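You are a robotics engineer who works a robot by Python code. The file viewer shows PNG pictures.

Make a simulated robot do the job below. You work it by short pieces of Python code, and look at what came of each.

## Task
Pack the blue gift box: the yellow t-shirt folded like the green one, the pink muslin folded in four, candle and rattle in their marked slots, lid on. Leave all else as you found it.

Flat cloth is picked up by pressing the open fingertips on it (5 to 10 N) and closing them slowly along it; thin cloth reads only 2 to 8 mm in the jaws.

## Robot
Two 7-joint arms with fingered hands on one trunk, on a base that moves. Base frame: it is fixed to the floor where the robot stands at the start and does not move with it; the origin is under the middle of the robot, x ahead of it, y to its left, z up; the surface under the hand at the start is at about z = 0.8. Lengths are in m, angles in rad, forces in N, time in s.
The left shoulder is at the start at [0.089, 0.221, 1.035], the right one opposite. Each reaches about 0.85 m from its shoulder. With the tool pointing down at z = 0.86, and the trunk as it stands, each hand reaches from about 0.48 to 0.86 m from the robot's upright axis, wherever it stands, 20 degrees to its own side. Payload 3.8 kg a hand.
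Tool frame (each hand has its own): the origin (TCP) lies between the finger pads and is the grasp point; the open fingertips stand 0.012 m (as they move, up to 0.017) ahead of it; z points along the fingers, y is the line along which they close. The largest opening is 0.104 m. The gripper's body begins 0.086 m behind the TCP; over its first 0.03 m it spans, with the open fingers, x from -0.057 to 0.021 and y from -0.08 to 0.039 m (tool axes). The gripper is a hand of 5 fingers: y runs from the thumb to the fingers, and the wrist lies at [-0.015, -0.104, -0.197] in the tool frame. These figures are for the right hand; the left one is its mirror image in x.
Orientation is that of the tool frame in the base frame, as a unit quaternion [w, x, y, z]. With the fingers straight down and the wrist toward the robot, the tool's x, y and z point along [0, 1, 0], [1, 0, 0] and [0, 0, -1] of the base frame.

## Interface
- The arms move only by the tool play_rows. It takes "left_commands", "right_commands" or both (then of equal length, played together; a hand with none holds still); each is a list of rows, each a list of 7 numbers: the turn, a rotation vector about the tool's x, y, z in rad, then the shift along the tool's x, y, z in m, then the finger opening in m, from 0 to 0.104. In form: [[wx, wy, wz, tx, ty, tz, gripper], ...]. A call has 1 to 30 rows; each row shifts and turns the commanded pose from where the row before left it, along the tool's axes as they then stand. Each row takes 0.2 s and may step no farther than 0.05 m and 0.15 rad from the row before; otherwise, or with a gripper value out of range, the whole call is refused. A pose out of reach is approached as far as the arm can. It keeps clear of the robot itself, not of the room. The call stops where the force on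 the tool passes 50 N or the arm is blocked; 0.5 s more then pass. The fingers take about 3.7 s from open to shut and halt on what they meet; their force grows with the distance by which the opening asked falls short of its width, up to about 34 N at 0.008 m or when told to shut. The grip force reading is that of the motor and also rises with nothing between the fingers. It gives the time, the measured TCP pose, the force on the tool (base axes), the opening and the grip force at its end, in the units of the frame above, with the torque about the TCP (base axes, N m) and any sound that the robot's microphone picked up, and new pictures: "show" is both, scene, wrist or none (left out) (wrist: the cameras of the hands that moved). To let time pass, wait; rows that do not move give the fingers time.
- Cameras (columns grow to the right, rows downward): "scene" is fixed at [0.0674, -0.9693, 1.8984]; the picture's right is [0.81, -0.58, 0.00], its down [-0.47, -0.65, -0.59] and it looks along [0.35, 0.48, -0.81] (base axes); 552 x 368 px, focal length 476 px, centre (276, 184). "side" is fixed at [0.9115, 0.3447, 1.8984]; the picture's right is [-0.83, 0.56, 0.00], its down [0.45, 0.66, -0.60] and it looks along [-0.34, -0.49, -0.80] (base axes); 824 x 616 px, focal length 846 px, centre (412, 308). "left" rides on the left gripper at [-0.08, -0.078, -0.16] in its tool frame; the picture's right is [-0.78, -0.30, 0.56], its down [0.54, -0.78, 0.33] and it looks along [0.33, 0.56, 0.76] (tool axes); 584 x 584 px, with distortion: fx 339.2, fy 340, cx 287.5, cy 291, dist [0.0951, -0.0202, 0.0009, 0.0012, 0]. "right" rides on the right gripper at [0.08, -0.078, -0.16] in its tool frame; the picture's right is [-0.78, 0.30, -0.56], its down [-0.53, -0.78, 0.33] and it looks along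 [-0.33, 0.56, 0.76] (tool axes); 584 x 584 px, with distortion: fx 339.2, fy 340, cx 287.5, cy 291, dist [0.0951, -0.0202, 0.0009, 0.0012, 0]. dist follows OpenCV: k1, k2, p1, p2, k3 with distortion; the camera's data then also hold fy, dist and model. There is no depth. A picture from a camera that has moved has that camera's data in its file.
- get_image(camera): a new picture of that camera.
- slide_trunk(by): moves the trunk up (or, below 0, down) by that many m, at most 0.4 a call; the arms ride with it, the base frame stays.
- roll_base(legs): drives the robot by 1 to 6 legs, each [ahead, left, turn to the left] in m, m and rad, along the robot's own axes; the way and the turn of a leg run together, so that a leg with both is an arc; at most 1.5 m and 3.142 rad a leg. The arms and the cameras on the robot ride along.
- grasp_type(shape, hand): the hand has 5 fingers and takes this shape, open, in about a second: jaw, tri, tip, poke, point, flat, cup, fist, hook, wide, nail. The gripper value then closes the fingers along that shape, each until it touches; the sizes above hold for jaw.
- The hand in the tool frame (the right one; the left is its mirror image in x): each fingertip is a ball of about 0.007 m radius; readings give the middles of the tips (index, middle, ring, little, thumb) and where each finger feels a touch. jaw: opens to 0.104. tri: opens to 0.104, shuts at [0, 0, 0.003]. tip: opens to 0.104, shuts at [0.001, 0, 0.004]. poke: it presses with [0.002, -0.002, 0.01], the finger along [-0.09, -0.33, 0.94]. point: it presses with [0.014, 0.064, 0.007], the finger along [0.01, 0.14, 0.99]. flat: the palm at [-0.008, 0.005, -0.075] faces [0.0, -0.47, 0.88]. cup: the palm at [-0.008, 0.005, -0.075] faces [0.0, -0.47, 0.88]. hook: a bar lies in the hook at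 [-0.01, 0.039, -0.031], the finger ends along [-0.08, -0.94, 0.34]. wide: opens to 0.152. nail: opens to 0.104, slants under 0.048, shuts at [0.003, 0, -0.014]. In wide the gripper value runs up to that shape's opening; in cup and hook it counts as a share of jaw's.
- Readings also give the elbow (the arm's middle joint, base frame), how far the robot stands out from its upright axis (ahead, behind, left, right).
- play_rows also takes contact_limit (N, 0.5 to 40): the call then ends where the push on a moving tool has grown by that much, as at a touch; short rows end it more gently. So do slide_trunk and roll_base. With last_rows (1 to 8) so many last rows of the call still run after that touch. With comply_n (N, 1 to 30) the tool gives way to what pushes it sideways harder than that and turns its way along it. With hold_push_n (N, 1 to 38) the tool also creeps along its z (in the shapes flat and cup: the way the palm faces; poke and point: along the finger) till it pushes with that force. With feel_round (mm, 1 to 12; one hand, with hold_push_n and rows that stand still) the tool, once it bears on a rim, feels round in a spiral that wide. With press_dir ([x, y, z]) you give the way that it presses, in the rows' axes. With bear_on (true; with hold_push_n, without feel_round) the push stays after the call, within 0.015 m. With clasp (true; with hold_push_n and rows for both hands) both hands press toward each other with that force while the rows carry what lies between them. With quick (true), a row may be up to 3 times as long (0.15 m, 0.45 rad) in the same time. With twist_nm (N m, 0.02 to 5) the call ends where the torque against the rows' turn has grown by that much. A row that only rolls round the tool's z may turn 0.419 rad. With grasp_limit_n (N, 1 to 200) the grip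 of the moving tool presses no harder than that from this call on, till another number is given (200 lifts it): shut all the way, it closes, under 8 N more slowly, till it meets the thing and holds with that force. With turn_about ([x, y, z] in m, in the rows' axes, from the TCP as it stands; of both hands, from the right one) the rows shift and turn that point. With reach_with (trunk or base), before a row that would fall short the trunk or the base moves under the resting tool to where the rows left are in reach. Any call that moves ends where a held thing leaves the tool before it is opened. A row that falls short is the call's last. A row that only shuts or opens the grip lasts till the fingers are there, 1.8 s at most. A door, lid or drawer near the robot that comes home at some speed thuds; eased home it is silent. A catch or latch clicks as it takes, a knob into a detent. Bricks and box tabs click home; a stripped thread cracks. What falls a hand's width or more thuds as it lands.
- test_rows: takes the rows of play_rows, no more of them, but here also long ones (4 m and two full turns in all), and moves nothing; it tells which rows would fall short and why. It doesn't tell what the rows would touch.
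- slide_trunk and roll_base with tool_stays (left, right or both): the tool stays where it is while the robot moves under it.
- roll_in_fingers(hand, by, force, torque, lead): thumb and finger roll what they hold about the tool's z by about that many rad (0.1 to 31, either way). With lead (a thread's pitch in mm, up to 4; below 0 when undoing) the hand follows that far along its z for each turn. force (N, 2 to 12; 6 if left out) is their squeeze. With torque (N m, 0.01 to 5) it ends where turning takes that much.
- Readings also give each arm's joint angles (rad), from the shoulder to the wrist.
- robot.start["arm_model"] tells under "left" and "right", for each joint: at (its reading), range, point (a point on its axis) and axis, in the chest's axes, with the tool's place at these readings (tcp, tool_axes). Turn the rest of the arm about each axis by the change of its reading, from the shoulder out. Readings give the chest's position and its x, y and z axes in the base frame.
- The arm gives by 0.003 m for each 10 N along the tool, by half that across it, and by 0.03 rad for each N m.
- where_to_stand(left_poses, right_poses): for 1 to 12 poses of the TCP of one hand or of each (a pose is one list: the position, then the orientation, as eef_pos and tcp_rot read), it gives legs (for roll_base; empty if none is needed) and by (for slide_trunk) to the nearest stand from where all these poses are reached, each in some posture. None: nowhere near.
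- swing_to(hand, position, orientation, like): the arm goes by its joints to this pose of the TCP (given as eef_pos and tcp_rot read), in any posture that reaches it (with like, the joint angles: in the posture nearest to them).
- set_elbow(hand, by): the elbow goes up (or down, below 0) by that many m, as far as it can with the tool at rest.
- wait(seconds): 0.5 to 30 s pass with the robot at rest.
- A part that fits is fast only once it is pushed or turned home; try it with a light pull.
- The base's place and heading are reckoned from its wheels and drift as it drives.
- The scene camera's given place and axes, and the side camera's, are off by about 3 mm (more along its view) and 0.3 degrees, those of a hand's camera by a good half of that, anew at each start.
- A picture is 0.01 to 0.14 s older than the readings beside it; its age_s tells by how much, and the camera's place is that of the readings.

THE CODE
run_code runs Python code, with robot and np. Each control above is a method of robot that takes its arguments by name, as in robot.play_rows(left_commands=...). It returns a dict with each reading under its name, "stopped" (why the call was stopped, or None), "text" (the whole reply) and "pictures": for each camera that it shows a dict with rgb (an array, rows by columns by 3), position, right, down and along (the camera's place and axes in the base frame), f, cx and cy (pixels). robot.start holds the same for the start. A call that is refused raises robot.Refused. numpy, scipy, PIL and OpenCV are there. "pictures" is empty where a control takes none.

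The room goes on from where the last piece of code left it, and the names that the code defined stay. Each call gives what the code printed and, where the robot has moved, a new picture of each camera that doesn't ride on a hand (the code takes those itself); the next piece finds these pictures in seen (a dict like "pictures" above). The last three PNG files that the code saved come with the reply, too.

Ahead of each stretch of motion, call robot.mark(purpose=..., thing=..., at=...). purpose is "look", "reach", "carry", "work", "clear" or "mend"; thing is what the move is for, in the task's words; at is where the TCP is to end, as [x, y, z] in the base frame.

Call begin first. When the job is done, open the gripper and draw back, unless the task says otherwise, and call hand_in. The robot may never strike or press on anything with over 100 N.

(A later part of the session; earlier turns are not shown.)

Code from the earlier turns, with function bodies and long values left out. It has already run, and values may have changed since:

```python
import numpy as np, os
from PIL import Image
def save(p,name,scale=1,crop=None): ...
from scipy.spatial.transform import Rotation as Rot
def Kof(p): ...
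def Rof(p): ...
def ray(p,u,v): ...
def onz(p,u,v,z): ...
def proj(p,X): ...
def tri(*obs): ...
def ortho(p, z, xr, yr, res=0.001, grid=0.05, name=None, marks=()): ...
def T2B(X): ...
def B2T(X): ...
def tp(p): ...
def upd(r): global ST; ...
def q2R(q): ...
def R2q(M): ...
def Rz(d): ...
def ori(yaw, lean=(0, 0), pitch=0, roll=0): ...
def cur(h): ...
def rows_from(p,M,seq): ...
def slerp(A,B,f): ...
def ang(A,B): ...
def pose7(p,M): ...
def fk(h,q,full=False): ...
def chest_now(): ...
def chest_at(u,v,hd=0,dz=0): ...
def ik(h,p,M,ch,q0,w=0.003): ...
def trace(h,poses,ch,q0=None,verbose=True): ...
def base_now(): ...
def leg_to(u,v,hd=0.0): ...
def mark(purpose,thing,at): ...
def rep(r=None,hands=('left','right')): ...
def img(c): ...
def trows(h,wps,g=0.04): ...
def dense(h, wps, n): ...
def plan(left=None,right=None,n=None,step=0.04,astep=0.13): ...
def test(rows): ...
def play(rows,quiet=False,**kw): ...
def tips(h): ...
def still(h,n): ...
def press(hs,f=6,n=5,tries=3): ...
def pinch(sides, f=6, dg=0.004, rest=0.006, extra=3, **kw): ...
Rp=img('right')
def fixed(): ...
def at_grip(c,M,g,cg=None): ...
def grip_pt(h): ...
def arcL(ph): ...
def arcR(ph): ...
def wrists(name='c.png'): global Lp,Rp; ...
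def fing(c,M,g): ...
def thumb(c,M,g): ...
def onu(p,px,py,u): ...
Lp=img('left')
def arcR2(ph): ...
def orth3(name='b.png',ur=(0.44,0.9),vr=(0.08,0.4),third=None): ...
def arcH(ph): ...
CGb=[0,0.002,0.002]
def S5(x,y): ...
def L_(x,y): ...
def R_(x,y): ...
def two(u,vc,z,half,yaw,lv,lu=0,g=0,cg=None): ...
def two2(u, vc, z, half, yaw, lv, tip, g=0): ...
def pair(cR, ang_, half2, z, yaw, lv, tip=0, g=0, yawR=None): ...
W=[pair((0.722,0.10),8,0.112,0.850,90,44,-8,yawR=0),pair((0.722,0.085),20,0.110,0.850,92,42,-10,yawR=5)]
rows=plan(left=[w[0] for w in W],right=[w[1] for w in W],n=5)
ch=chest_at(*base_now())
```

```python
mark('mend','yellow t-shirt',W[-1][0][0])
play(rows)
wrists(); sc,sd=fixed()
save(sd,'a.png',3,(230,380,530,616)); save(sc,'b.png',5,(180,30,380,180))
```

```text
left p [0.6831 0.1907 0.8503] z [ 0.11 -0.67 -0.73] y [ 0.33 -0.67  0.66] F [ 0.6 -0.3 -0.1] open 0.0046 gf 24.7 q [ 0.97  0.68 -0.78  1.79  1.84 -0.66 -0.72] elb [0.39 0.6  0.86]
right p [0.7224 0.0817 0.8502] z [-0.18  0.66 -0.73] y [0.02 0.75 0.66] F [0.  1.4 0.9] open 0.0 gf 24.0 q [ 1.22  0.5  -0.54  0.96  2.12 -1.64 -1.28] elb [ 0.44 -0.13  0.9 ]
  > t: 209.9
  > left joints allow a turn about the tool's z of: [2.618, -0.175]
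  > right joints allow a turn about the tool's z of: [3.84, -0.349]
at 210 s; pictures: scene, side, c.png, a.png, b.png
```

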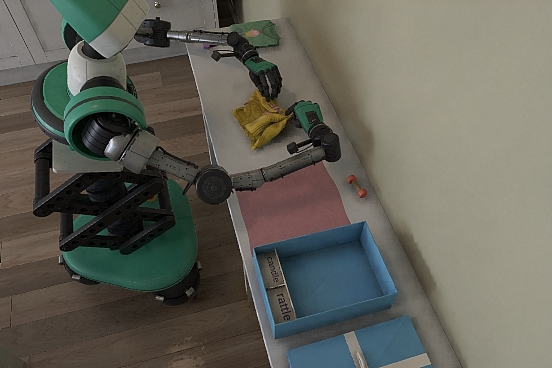

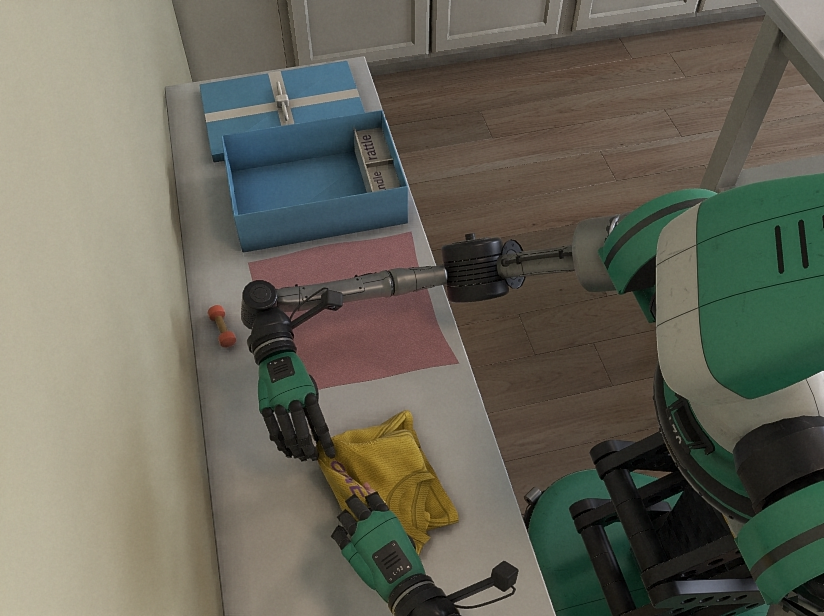

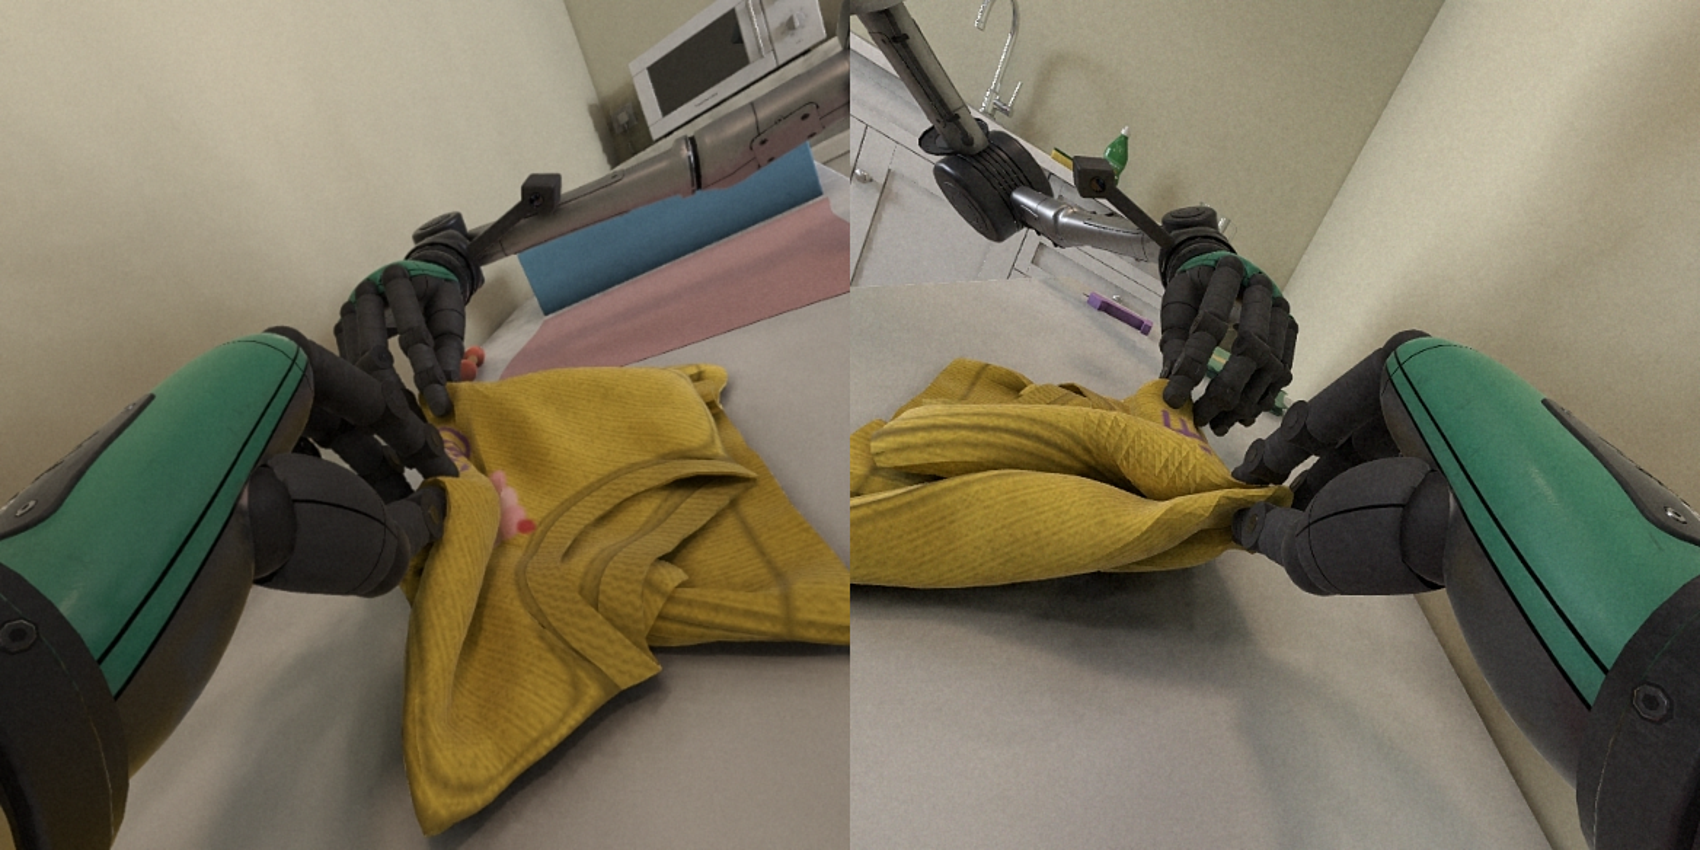

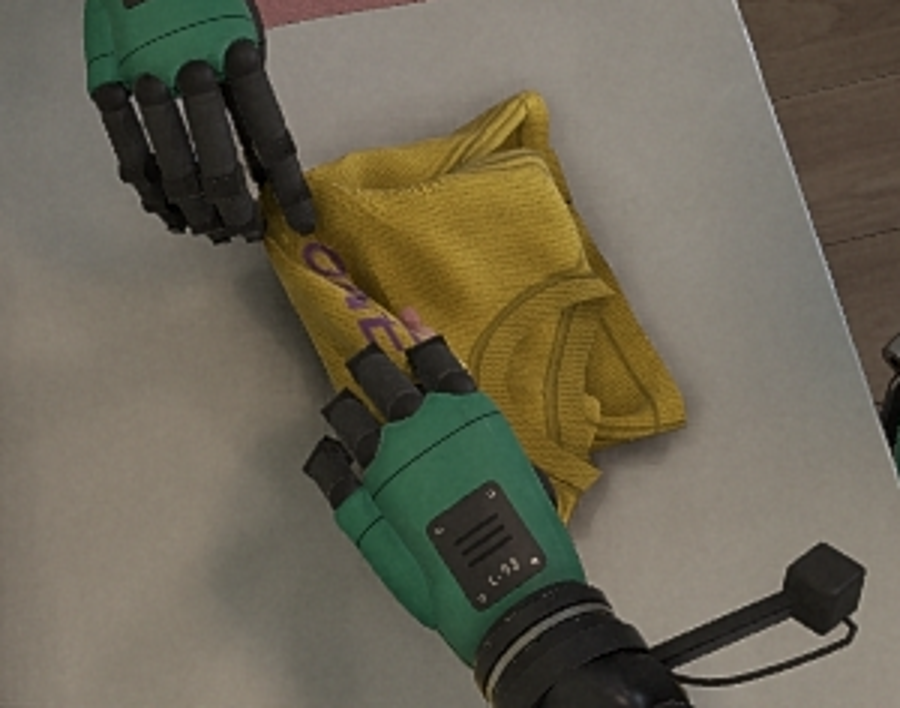

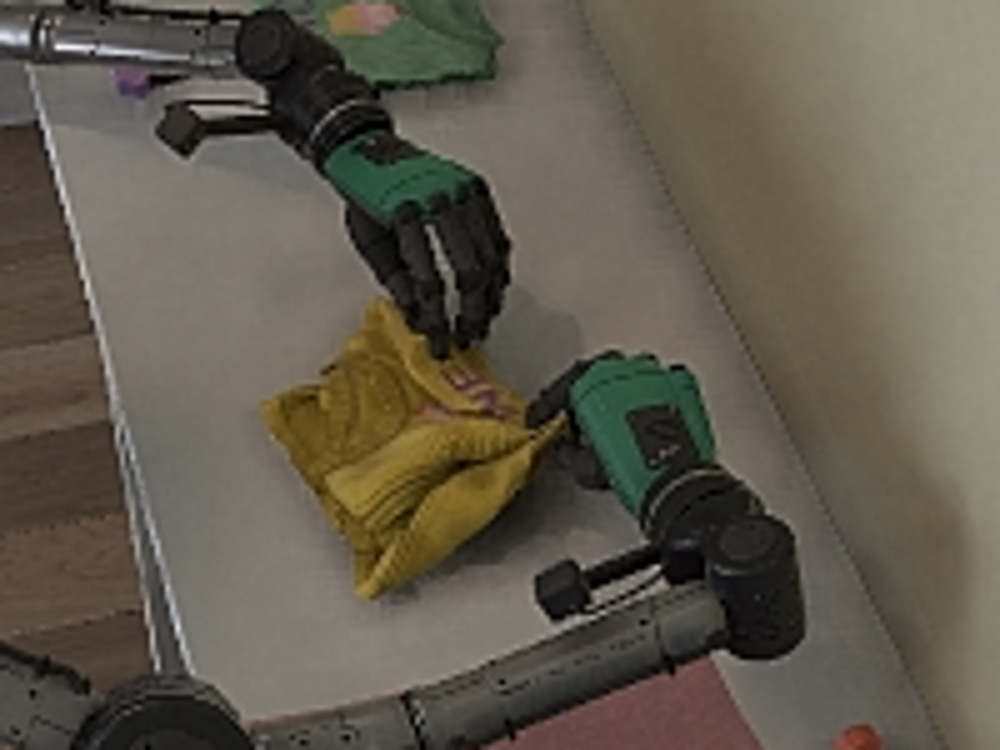

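```python
pL,ML=cur('left'); tl=tips('left'); print(tl)
th=tl[4]
out=np.array([-np.sin(np.radians(20)),np.cos(np.radians(20)),0])
ML2=Rz(20)@ori(-92,lean=(0,25))
wl=[thumb(th+out*0.006+[0,0,-0.002],ML,0.03),thumb(th+out*0.035+[0,0,0.0],ML,0.04),thumb(th+out*0.07+[0.01,0,0.03],ML2,0.045)]
rows=plan(left=wl,n=9); test(rows)
mark('mend','yellow t-shirt',wl[-1][0])
play(rows)
wrists(); sc,sd=fixed()
save(sd,'a.png',3,(230,380,530,616)); save(sc,'b.png',5,(180,30,380,180))
```

```text
[[0.6793 0.1756 0.8571]
 [0.6974 0.1856 0.8538]
 [0.7111 0.1949 0.8489]
 [0.7238 0.2068 0.8586]
 [0.684  0.1896 0.8515]]
rows 9 | every row is in reach
left p [0.6778 0.2306 0.8967] z [ 0.14 -0.39 -0.91] y [ 0.28 -0.87  0.42] F [ 0.  -0.1 -0.3] open 0.0447 gf 0.1 q [ 1.28  0.79 -0.87  1.87  1.65 -0.92 -0.44] elb [0.42 0.63 0.93]
  > t: 212.1
  > left joints allow a turn about the tool's z of: [2.793, -2.967]
at 212 s; pictures: scene, side, c.png, a.png, b.png
```

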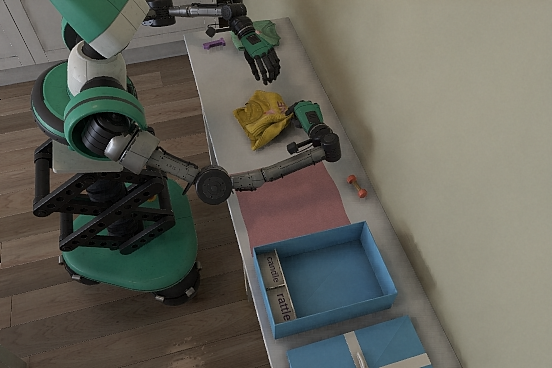

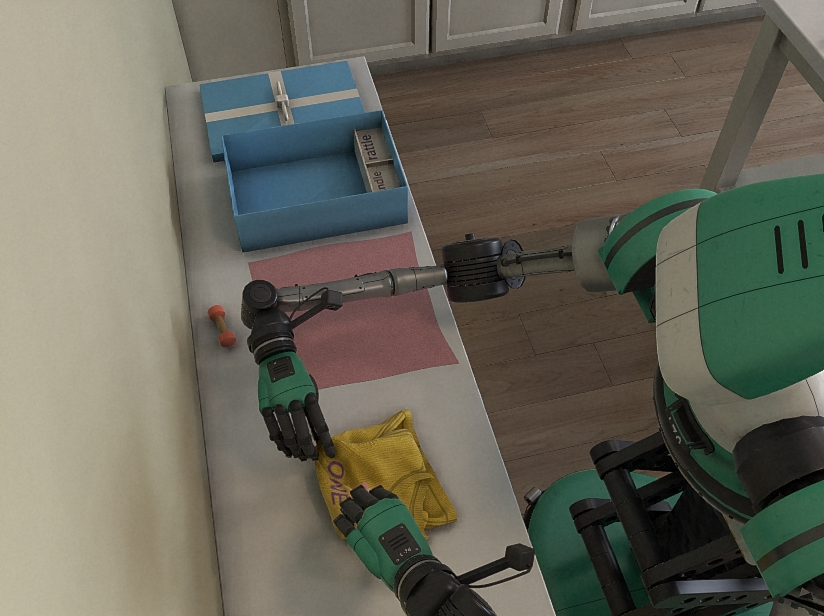

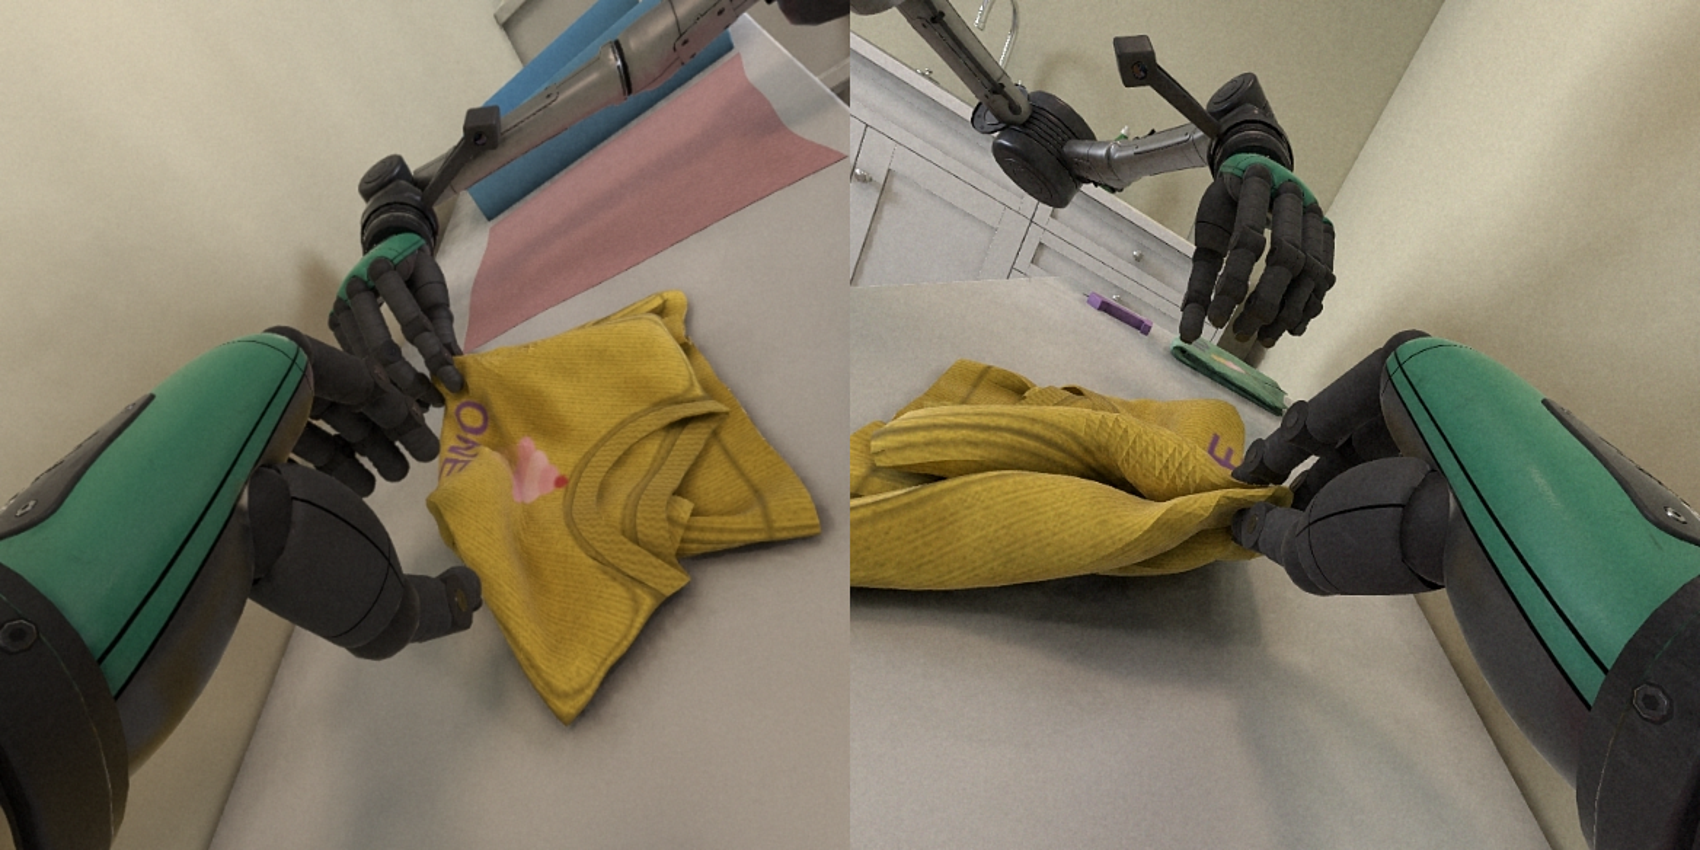

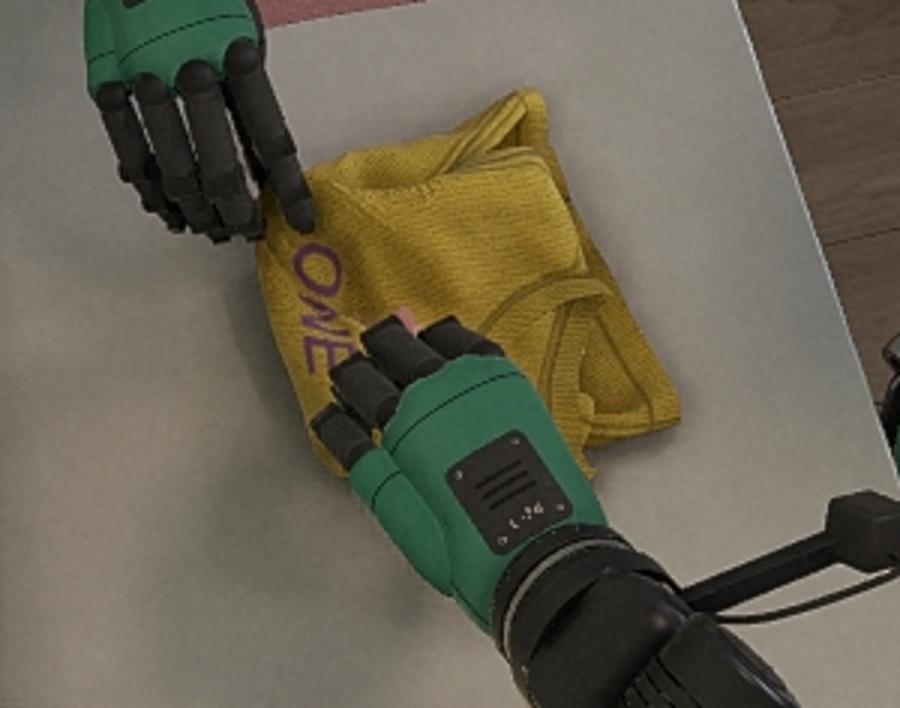

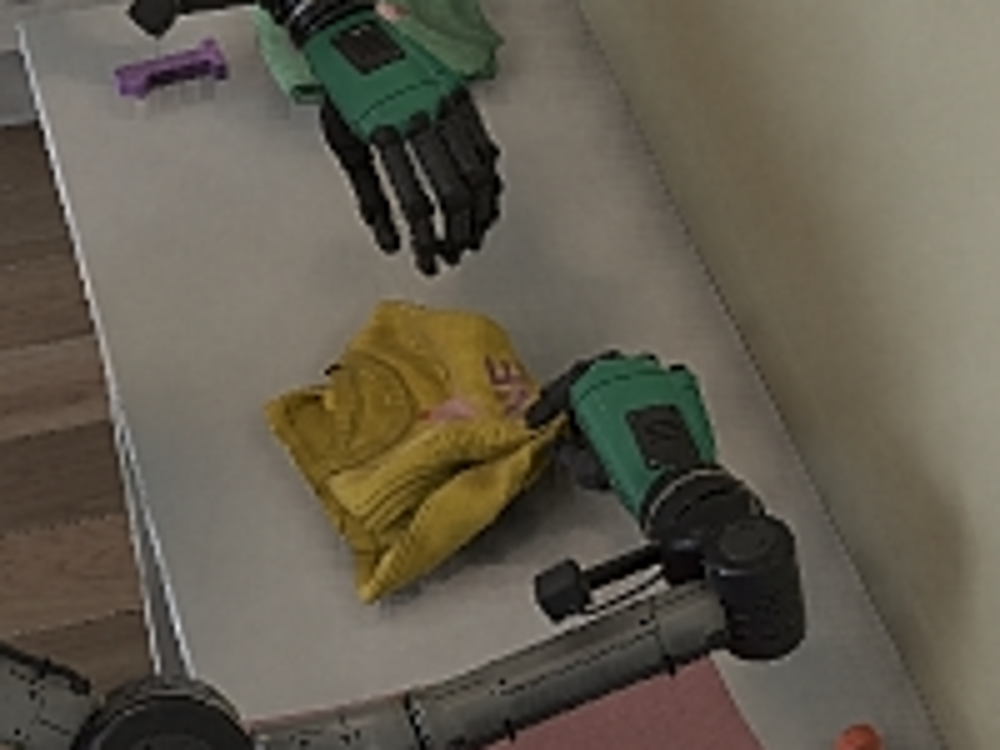

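```python
k=584/850
def SD(x,y): return (sd,230+x/3,380+y/3)
def SC(x,y): return (sc,180+x/5,30+y/5)
def LL(x,y): return (Lp,x*k,y*k)
def RR(x,y): return (Rp,(x-850)*k,y*k)
print('hem left',tri(SD(681,424),LL(820,534),SC(266,405)))
print('hem right',tri(SD(525,90),LL(668,292),SC(365,600)))
print('L shoulder',tri(LL(568,724),SC(380,301)))
print('R shoulder',tri(SD(540,150),LL(655,316)))
print('collar R',tri(SD(612,292),LL(728,408)))
print('collar L',tri(SD(596,475),LL(690,580)))
print('L fold',tri(SD(335,476),LL(427,500)),tri(SC(485,316),LL(427,500)),tri(RR(1236,403),LL(427,500)))
print('cherry',onz(Lp,561*k,483*k,0.825))
ims=[ortho(p,0.82,(0.5,0.8),(0.02,0.30),0.0005) for p in (sc,sd,Lp)]
Image.fromarray(np.hstack(ims)).save('c.png')
```

```text
hem left (array([0.5667, 0.2092, 0.8032]), [0.0014, 0.0057, 0.0056])
hem right (array([0.5912, 0.0276, 0.8091]), [0.0035, 0.0066, 0.0097])
L shoulder (array([0.6587, 0.2741, 0.8152]), [0.0059, 0.0059])
R shoulder (array([0.6003, 0.0759, 0.8328]), [0.0017, 0.0017])
collar R (array([0.5835, 0.1482, 0.8196]), [0.0008, 0.0008])
collar L (array([0.6121, 0.2305, 0.8222]), [0.0011, 0.0011])
L fold (array([0.7176, 0.2064, 0.8634]), [0.0148, 0.0148]) (array([0.7069, 0.1917, 0.8645]), [0.006, 0.006]) (array([0.7115, 0.1905, 0.8621]), [0.0043, 0.0043])
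cherry [0.6618 0.1691 0.825 ]
at 212 s; pictures: c.png
```

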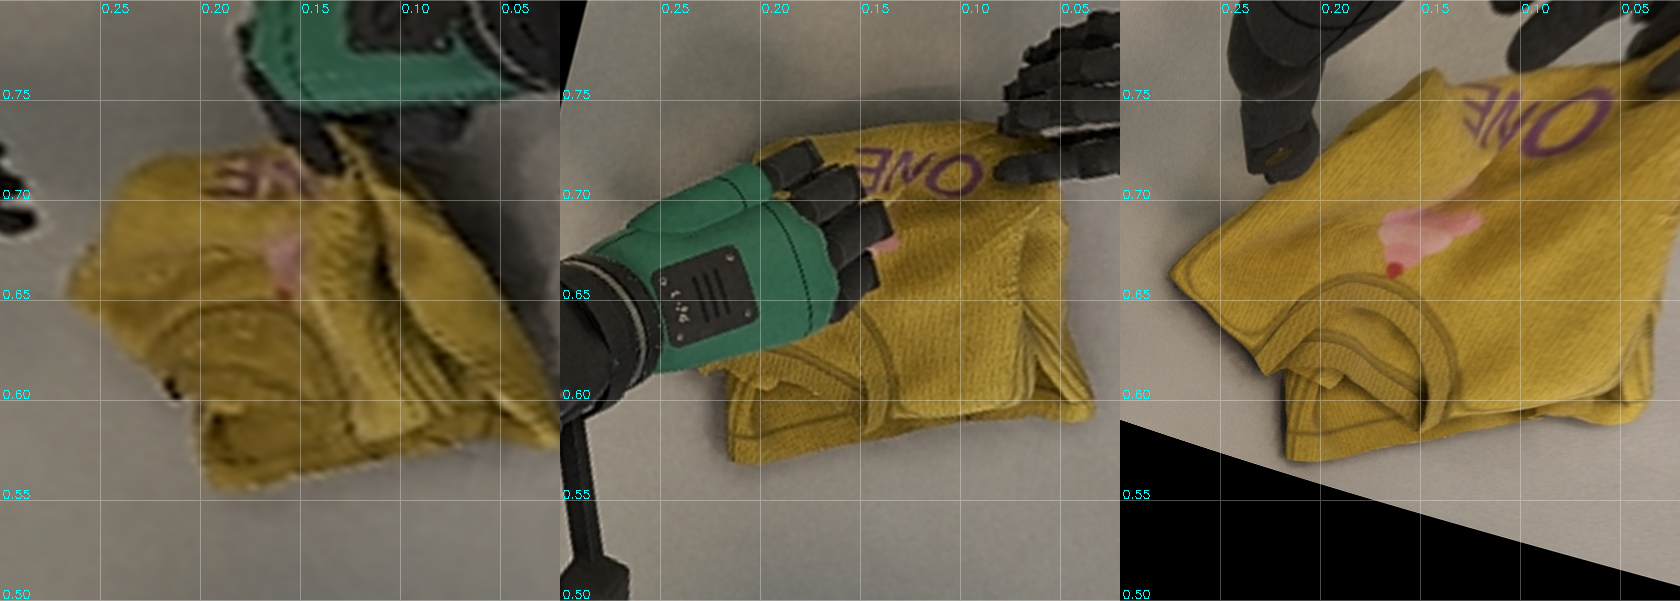

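```python
P0=robot.start['pictures']; print(P0.keys())
def totab(p):
    q=dict(p)
    for kk in ('position','right','down','along'): q[kk]=B2T(np.array(p[kk]))
    return q
s0=totab(P0['scene']); d0=totab(P0['side'])
Image.fromarray(np.hstack([ortho(s0,0.805,(0.44,0.9),(-0.05,0.68),0.0008),ortho(d0,0.805,(0.44,0.9),(-0.05,0.45),0.0008)])).save('a.png')
```

```text
dict_keys(['scene', 'right', 'left', 'side'])
at 212 s; pictures: a.png
```

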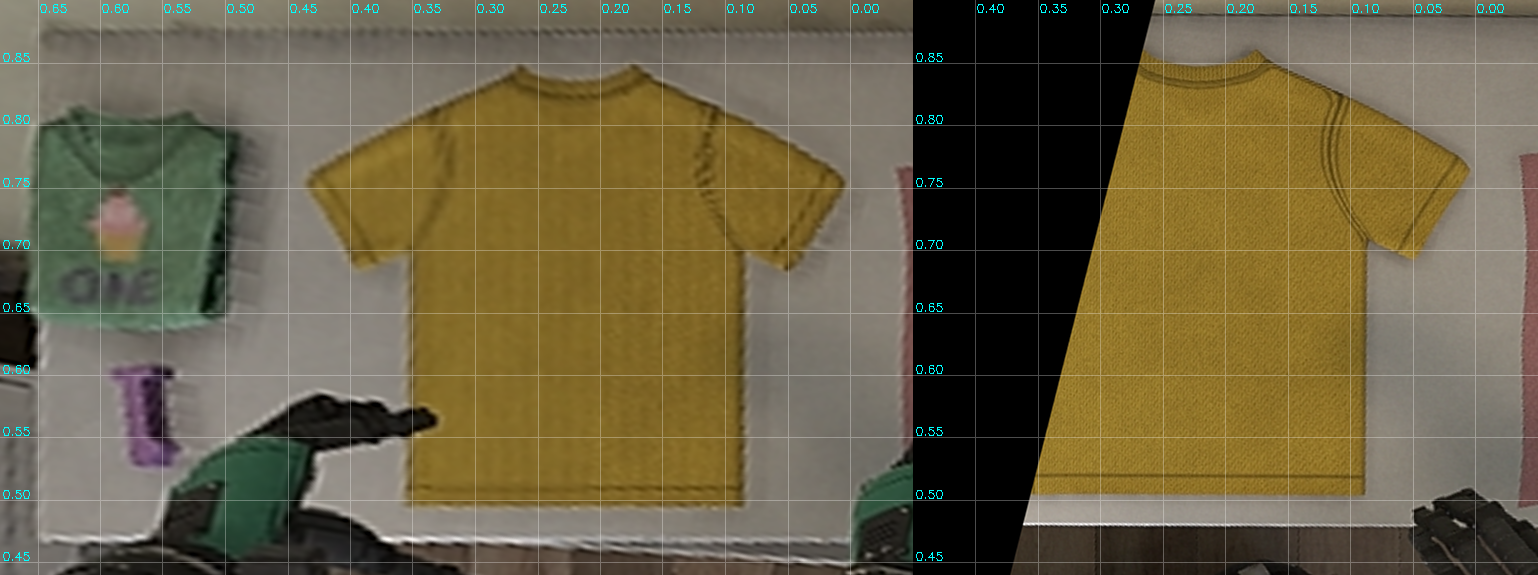

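```python
pR,MR=cur('right'); th=tips('right')[4]; print(th)
MR1=ori(90,lean=(0,-36))
MRs=ori(20,pitch=8); MLs=ori(-45,pitch=8)
wr=[thumb(th+[0,-0.004,-0.014],MR,0.025),thumb(th+[0,-0.035,-0.014],MR,0.04),thumb(th+[-0.03,-0.06,0.035],ori(70,lean=(0,-20)),0.04),thumb([0.60,0.07,0.895],ori(30,pitch=8),0.038),thumb([0.578,0.093,0.875],MRs,0.036)]
pL,ML=cur('left')
wl=[(pL,ML,0.045),thumb([0.64,0.27,0.88],ori(-60,lean=(0,12)),0.04),thumb([0.629,0.263,0.855],MLs,0.032)]
rows=plan(left=wl,right=wr,n=18)
if test(rows):
    mark('mend','yellow t-shirt',wr[-1][0])
    play(rows)
    wrists(); sc,sd=fixed()
    save(sd,'a.png',3,(230,380,530,616)); save(sc,'b.png',5,(180,30,380,180))
```

```text
[0.7202 0.0799 0.8456]
rows 18 | every row is in reach
Traceback (most recent call last):
  File "code81", line 10, in <module>
    play(rows)
    ~~~~^^^^^^
  File "code10", line 23, in play
    r=upd(robot.play_rows(**rows,**kw))
          ~~~~~~~~~~~~~~~^^^^^^^^^^^^^
Refused: row 9 steps farther than a row can; nothing moved
at 212 s; pictures: scene, side
```

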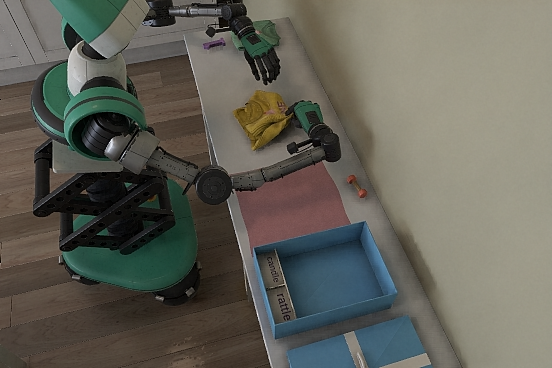

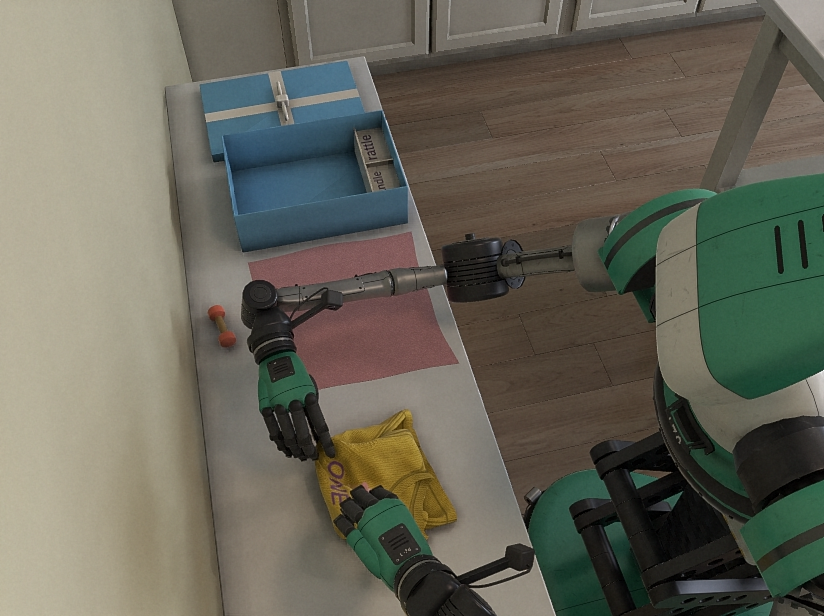

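```python
rows=plan(left=wl,right=wr,step=0.045,astep=0.145); print(len(rows['left_commands']))
if len(rows['left_commands'])<=30 and test(rows):
    mark('mend','yellow t-shirt',wr[-1][0])
    play(rows)
    wrists(); sc,sd=fixed()
    save(sd,'a.png',3,(230,380,530,616)); save(sc,'b.png',5,(180,30,380,180))
```

```text
26
rows 26 | every row is in reach
left p [0.6452 0.246  0.8616] z [ 0.1  -0.11 -0.99] y [ 0.7  -0.7   0.15] F [ 0.  -0.1  0. ] open 0.0339 gf 0.1 q [ 1.38  0.82 -1.04  2.13  1.07 -1.14  0.44] elb [0.42 0.63 0.95]
right p [0.6014 0.1016 0.8821] z [ 0.13  0.05 -0.99] y [0.93 0.34 0.14] F [0.2 0.2 0.8] open 0.0383 gf 0.0 q [ 1.2   1.01 -0.79  2.43  0.9  -1.43  0.84] elb [ 0.36 -0.24  0.95]
  > t: 219.0
  > left joints allow a turn about the tool's z of: [3.316, -2.443]
  > right joints allow a turn about the tool's z of: [1.92, -3.84]
at 219 s; pictures: scene, side, c.png, a.png, b.png
```

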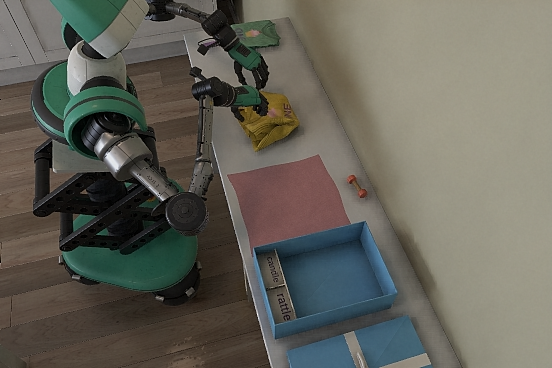

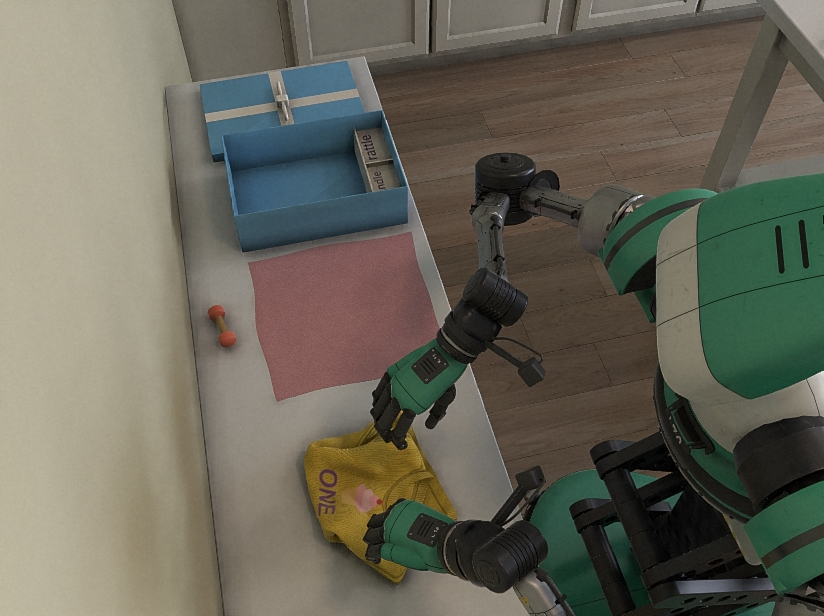

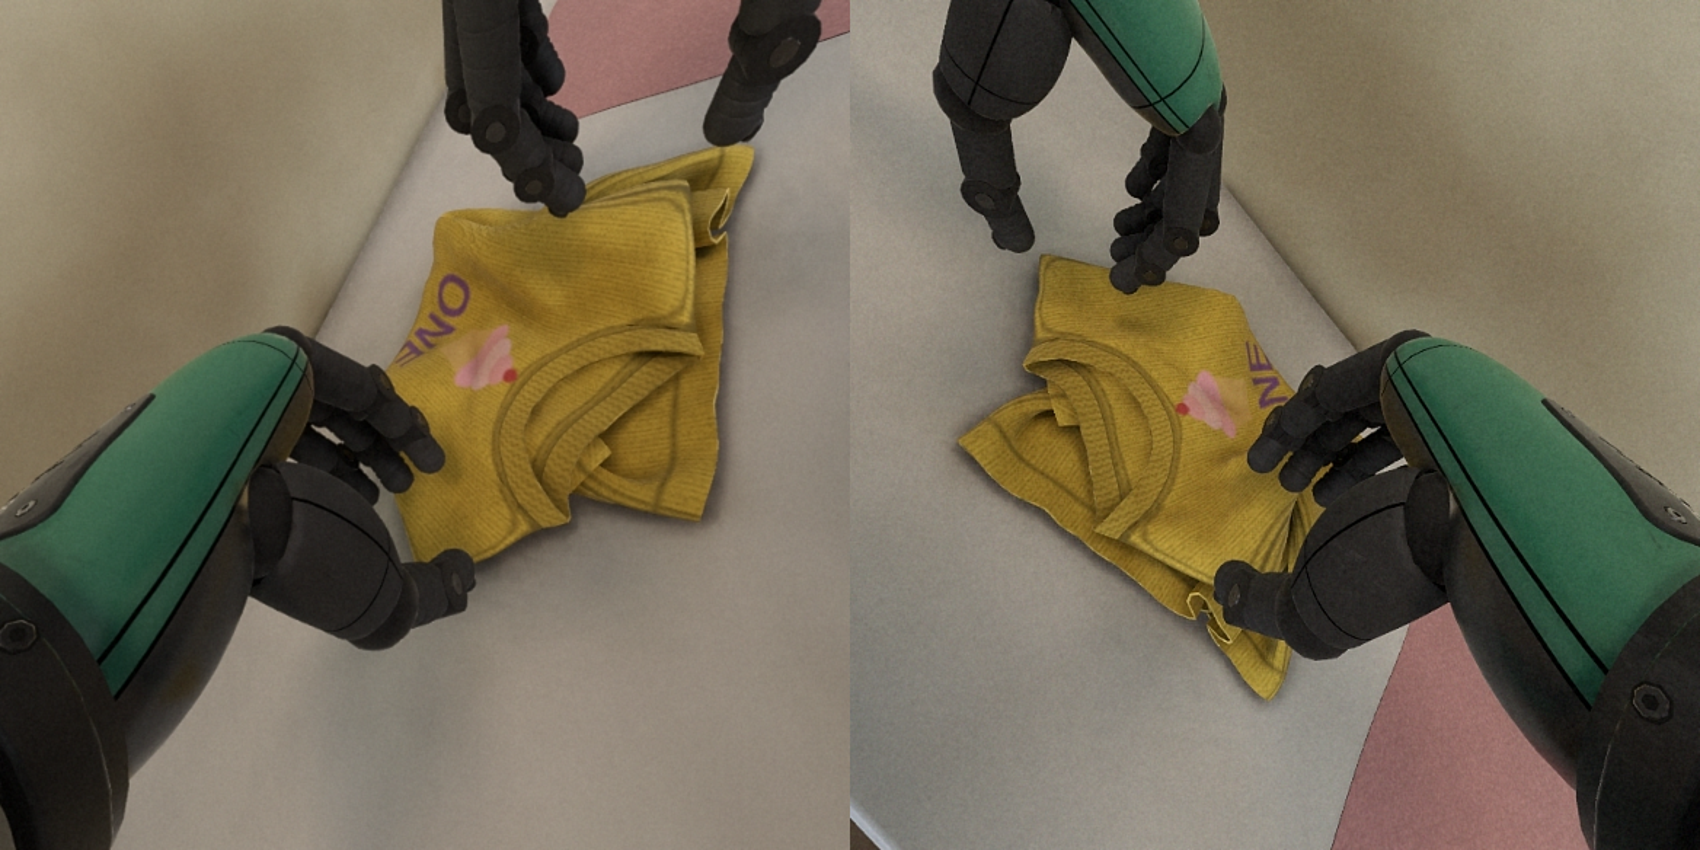

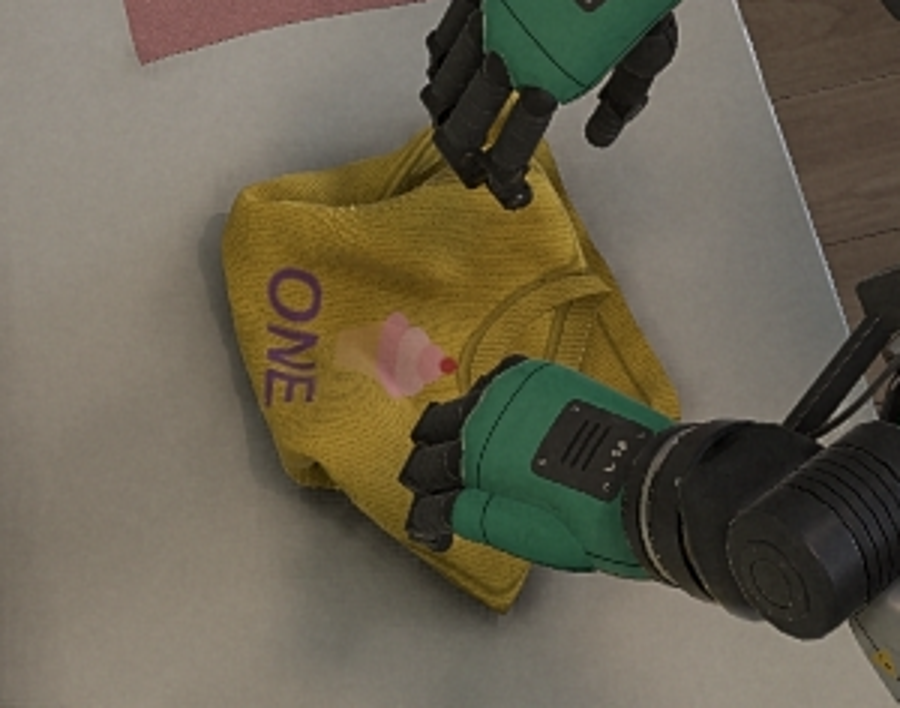

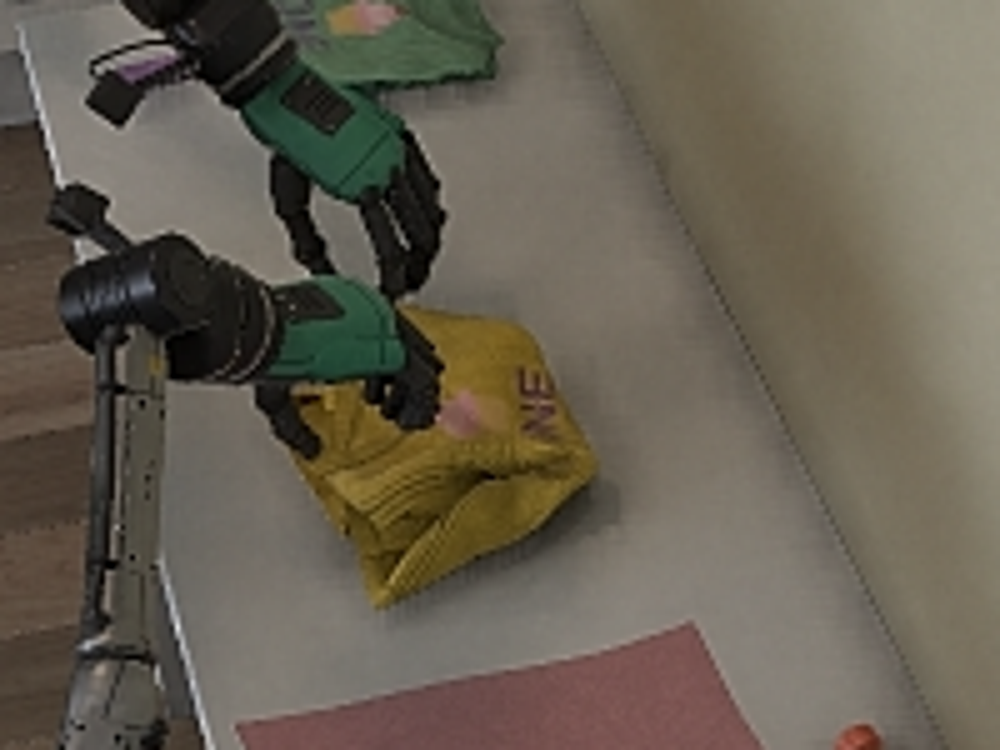

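```python
print('L shoulder',tri(RR(1043,256),SD(508,612)))
print('collar R',tri(LL(702,355),RR(1097,531),SD(612,292)))
print('collar L',tri(LL(571,519),RR(1024,365)))
print('cherry',tri(LL(510,375),RR(1183,409),SD(448,367)))
print('hem left',tri(LL(702,519),RR(959,440),SD(681,420)))
print('hem right',tri(LL(752,150),RR(1272,699)))
print('flap corner',tri(LL(728,192),RR(1222,645)))
print('R shoulder',tri(LL(688,181),SC(328,482)))
for z in (0.825,0.835,0.845): print(z,onz(Lp,688*k,181*k,z),onz(Lp,693*k,260*k,z))
save(Lp,'a.png',4,(400,70,584,300)); save(Rp,'b.png',4,(130,300,340,500))
print(tips('left'),tips('right'))
```

```text
L shoulder (array([0.6666, 0.2719, 0.8066]), [0.0049, 0.0049])
collar R (array([0.584 , 0.1402, 0.8103]), [0.0026, 0.0031, 0.0041])
collar L (array([0.6177, 0.2204, 0.8047]), [0.0004, 0.0004])
cherry (array([0.6659, 0.1593, 0.8156]), [0.0033, 0.0035, 0.0043])
hem left (array([0.5699, 0.2064, 0.8041]), [0.0018, 0.0031, 0.0044])
hem right (array([0.5998, 0.0152, 0.7973]), [0.0008, 0.0008])
flap corner (array([0.5942, 0.0579, 0.813 ]), [0.0036, 0.0036])
R shoulder (array([0.5857, 0.0901, 0.8531]), [0.0107, 0.0107])
0.825 [0.6116 0.0569 0.825 ] [0.597  0.1027 0.825 ]
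0.835 [0.6065 0.068  0.835 ] [0.5927 0.1113 0.835 ]
0.845 [0.6014 0.0791 0.845 ] [0.5884 0.12   0.845 ]
[[0.6575 0.2253 0.8611]
 [0.6695 0.2373 0.8607]
 [0.6819 0.2485 0.8635]
 [0.692  0.2587 0.8769]
 [0.6277 0.262  0.855 ]] [[0.6235 0.1153 0.8815]
 [0.6299 0.1004 0.8807]
 [0.6351 0.0846 0.8848]
 [0.641  0.0701 0.8981]
 [0.5767 0.0919 0.8754]]
at 219 s; pictures: a.png, b.png
```

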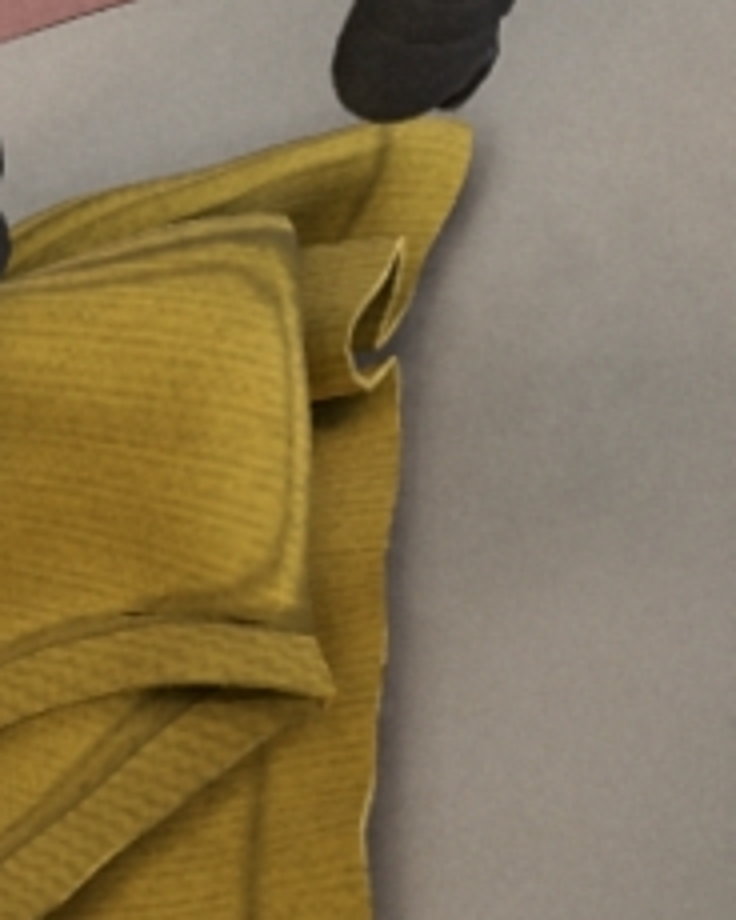

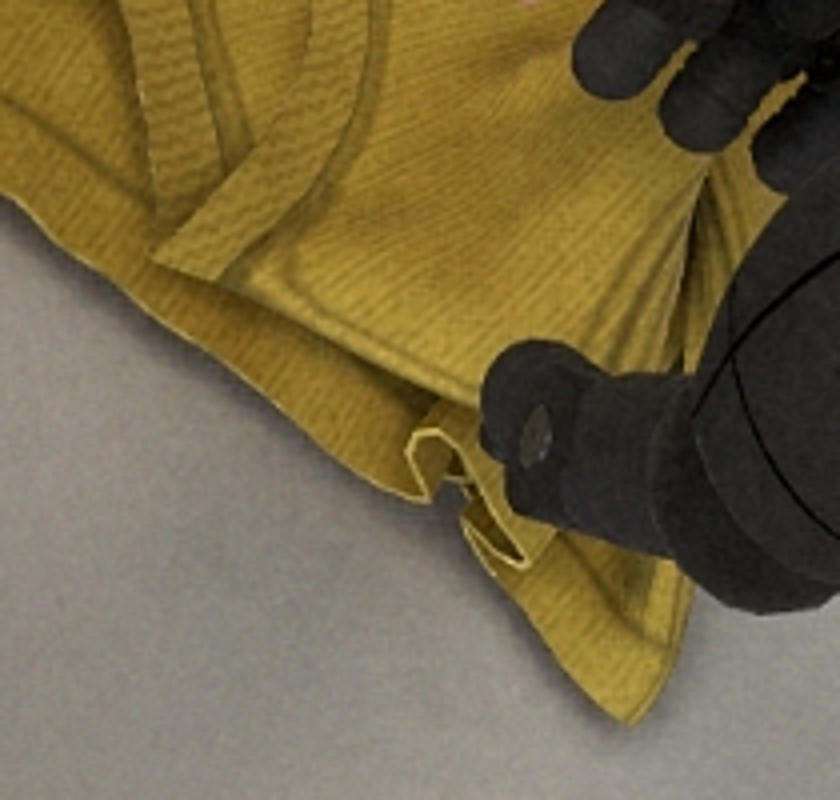

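```python
MLs=ori(-45,pitch=4); MRs=ori(18,pitch=9)
wl=[thumb([0.633,0.258,0.8105],MLs,0.032)]
wr=[thumb([0.582,0.103,0.8125],MRs,0.034)]
rows=plan(left=wl,right=wr,n=5)
mark('mend','yellow t-shirt',wr[-1][0])
play(rows)
print(tips('left'),tips('right'))
wrists()
```

```text
left p [0.6501 0.2416 0.8164] z [ 0.05 -0.04 -1.  ] y [ 0.7  -0.71  0.07] F [-0.4  0.1  1.8] open 0.0342 gf 0.0 q [ 1.38  0.77 -1.13  2.05  1.02 -1.15  0.43] elb [0.43 0.62 0.94]
right p [0.6053 0.11   0.8187] z [ 0.15  0.05 -0.99] y [0.94 0.31 0.16] F [ 0.2 -0.2  0.9] open 0.0348 gf 0.0 q [ 1.06  1.   -0.9   2.43  0.63 -1.33  0.92] elb [ 0.35 -0.24  0.92]
  > t: 220.4
  > left joints allow a turn about the tool's z of: [3.316, -2.443]
  > right joints allow a turn about the tool's z of: [1.745, -4.014]
[[0.6622 0.221  0.8141]
 [0.6743 0.2332 0.8154]
 [0.6868 0.244  0.8168]
 [0.6975 0.2533 0.8303]
 [0.6322 0.2579 0.8116]] [[0.6267 0.1231 0.8189]
 [0.631  0.1069 0.8192]
 [0.6378 0.0914 0.8221]
 [0.6416 0.0763 0.8353]
 [0.5814 0.1029 0.8122]]
at 220 s; pictures: scene, side, c.png
```

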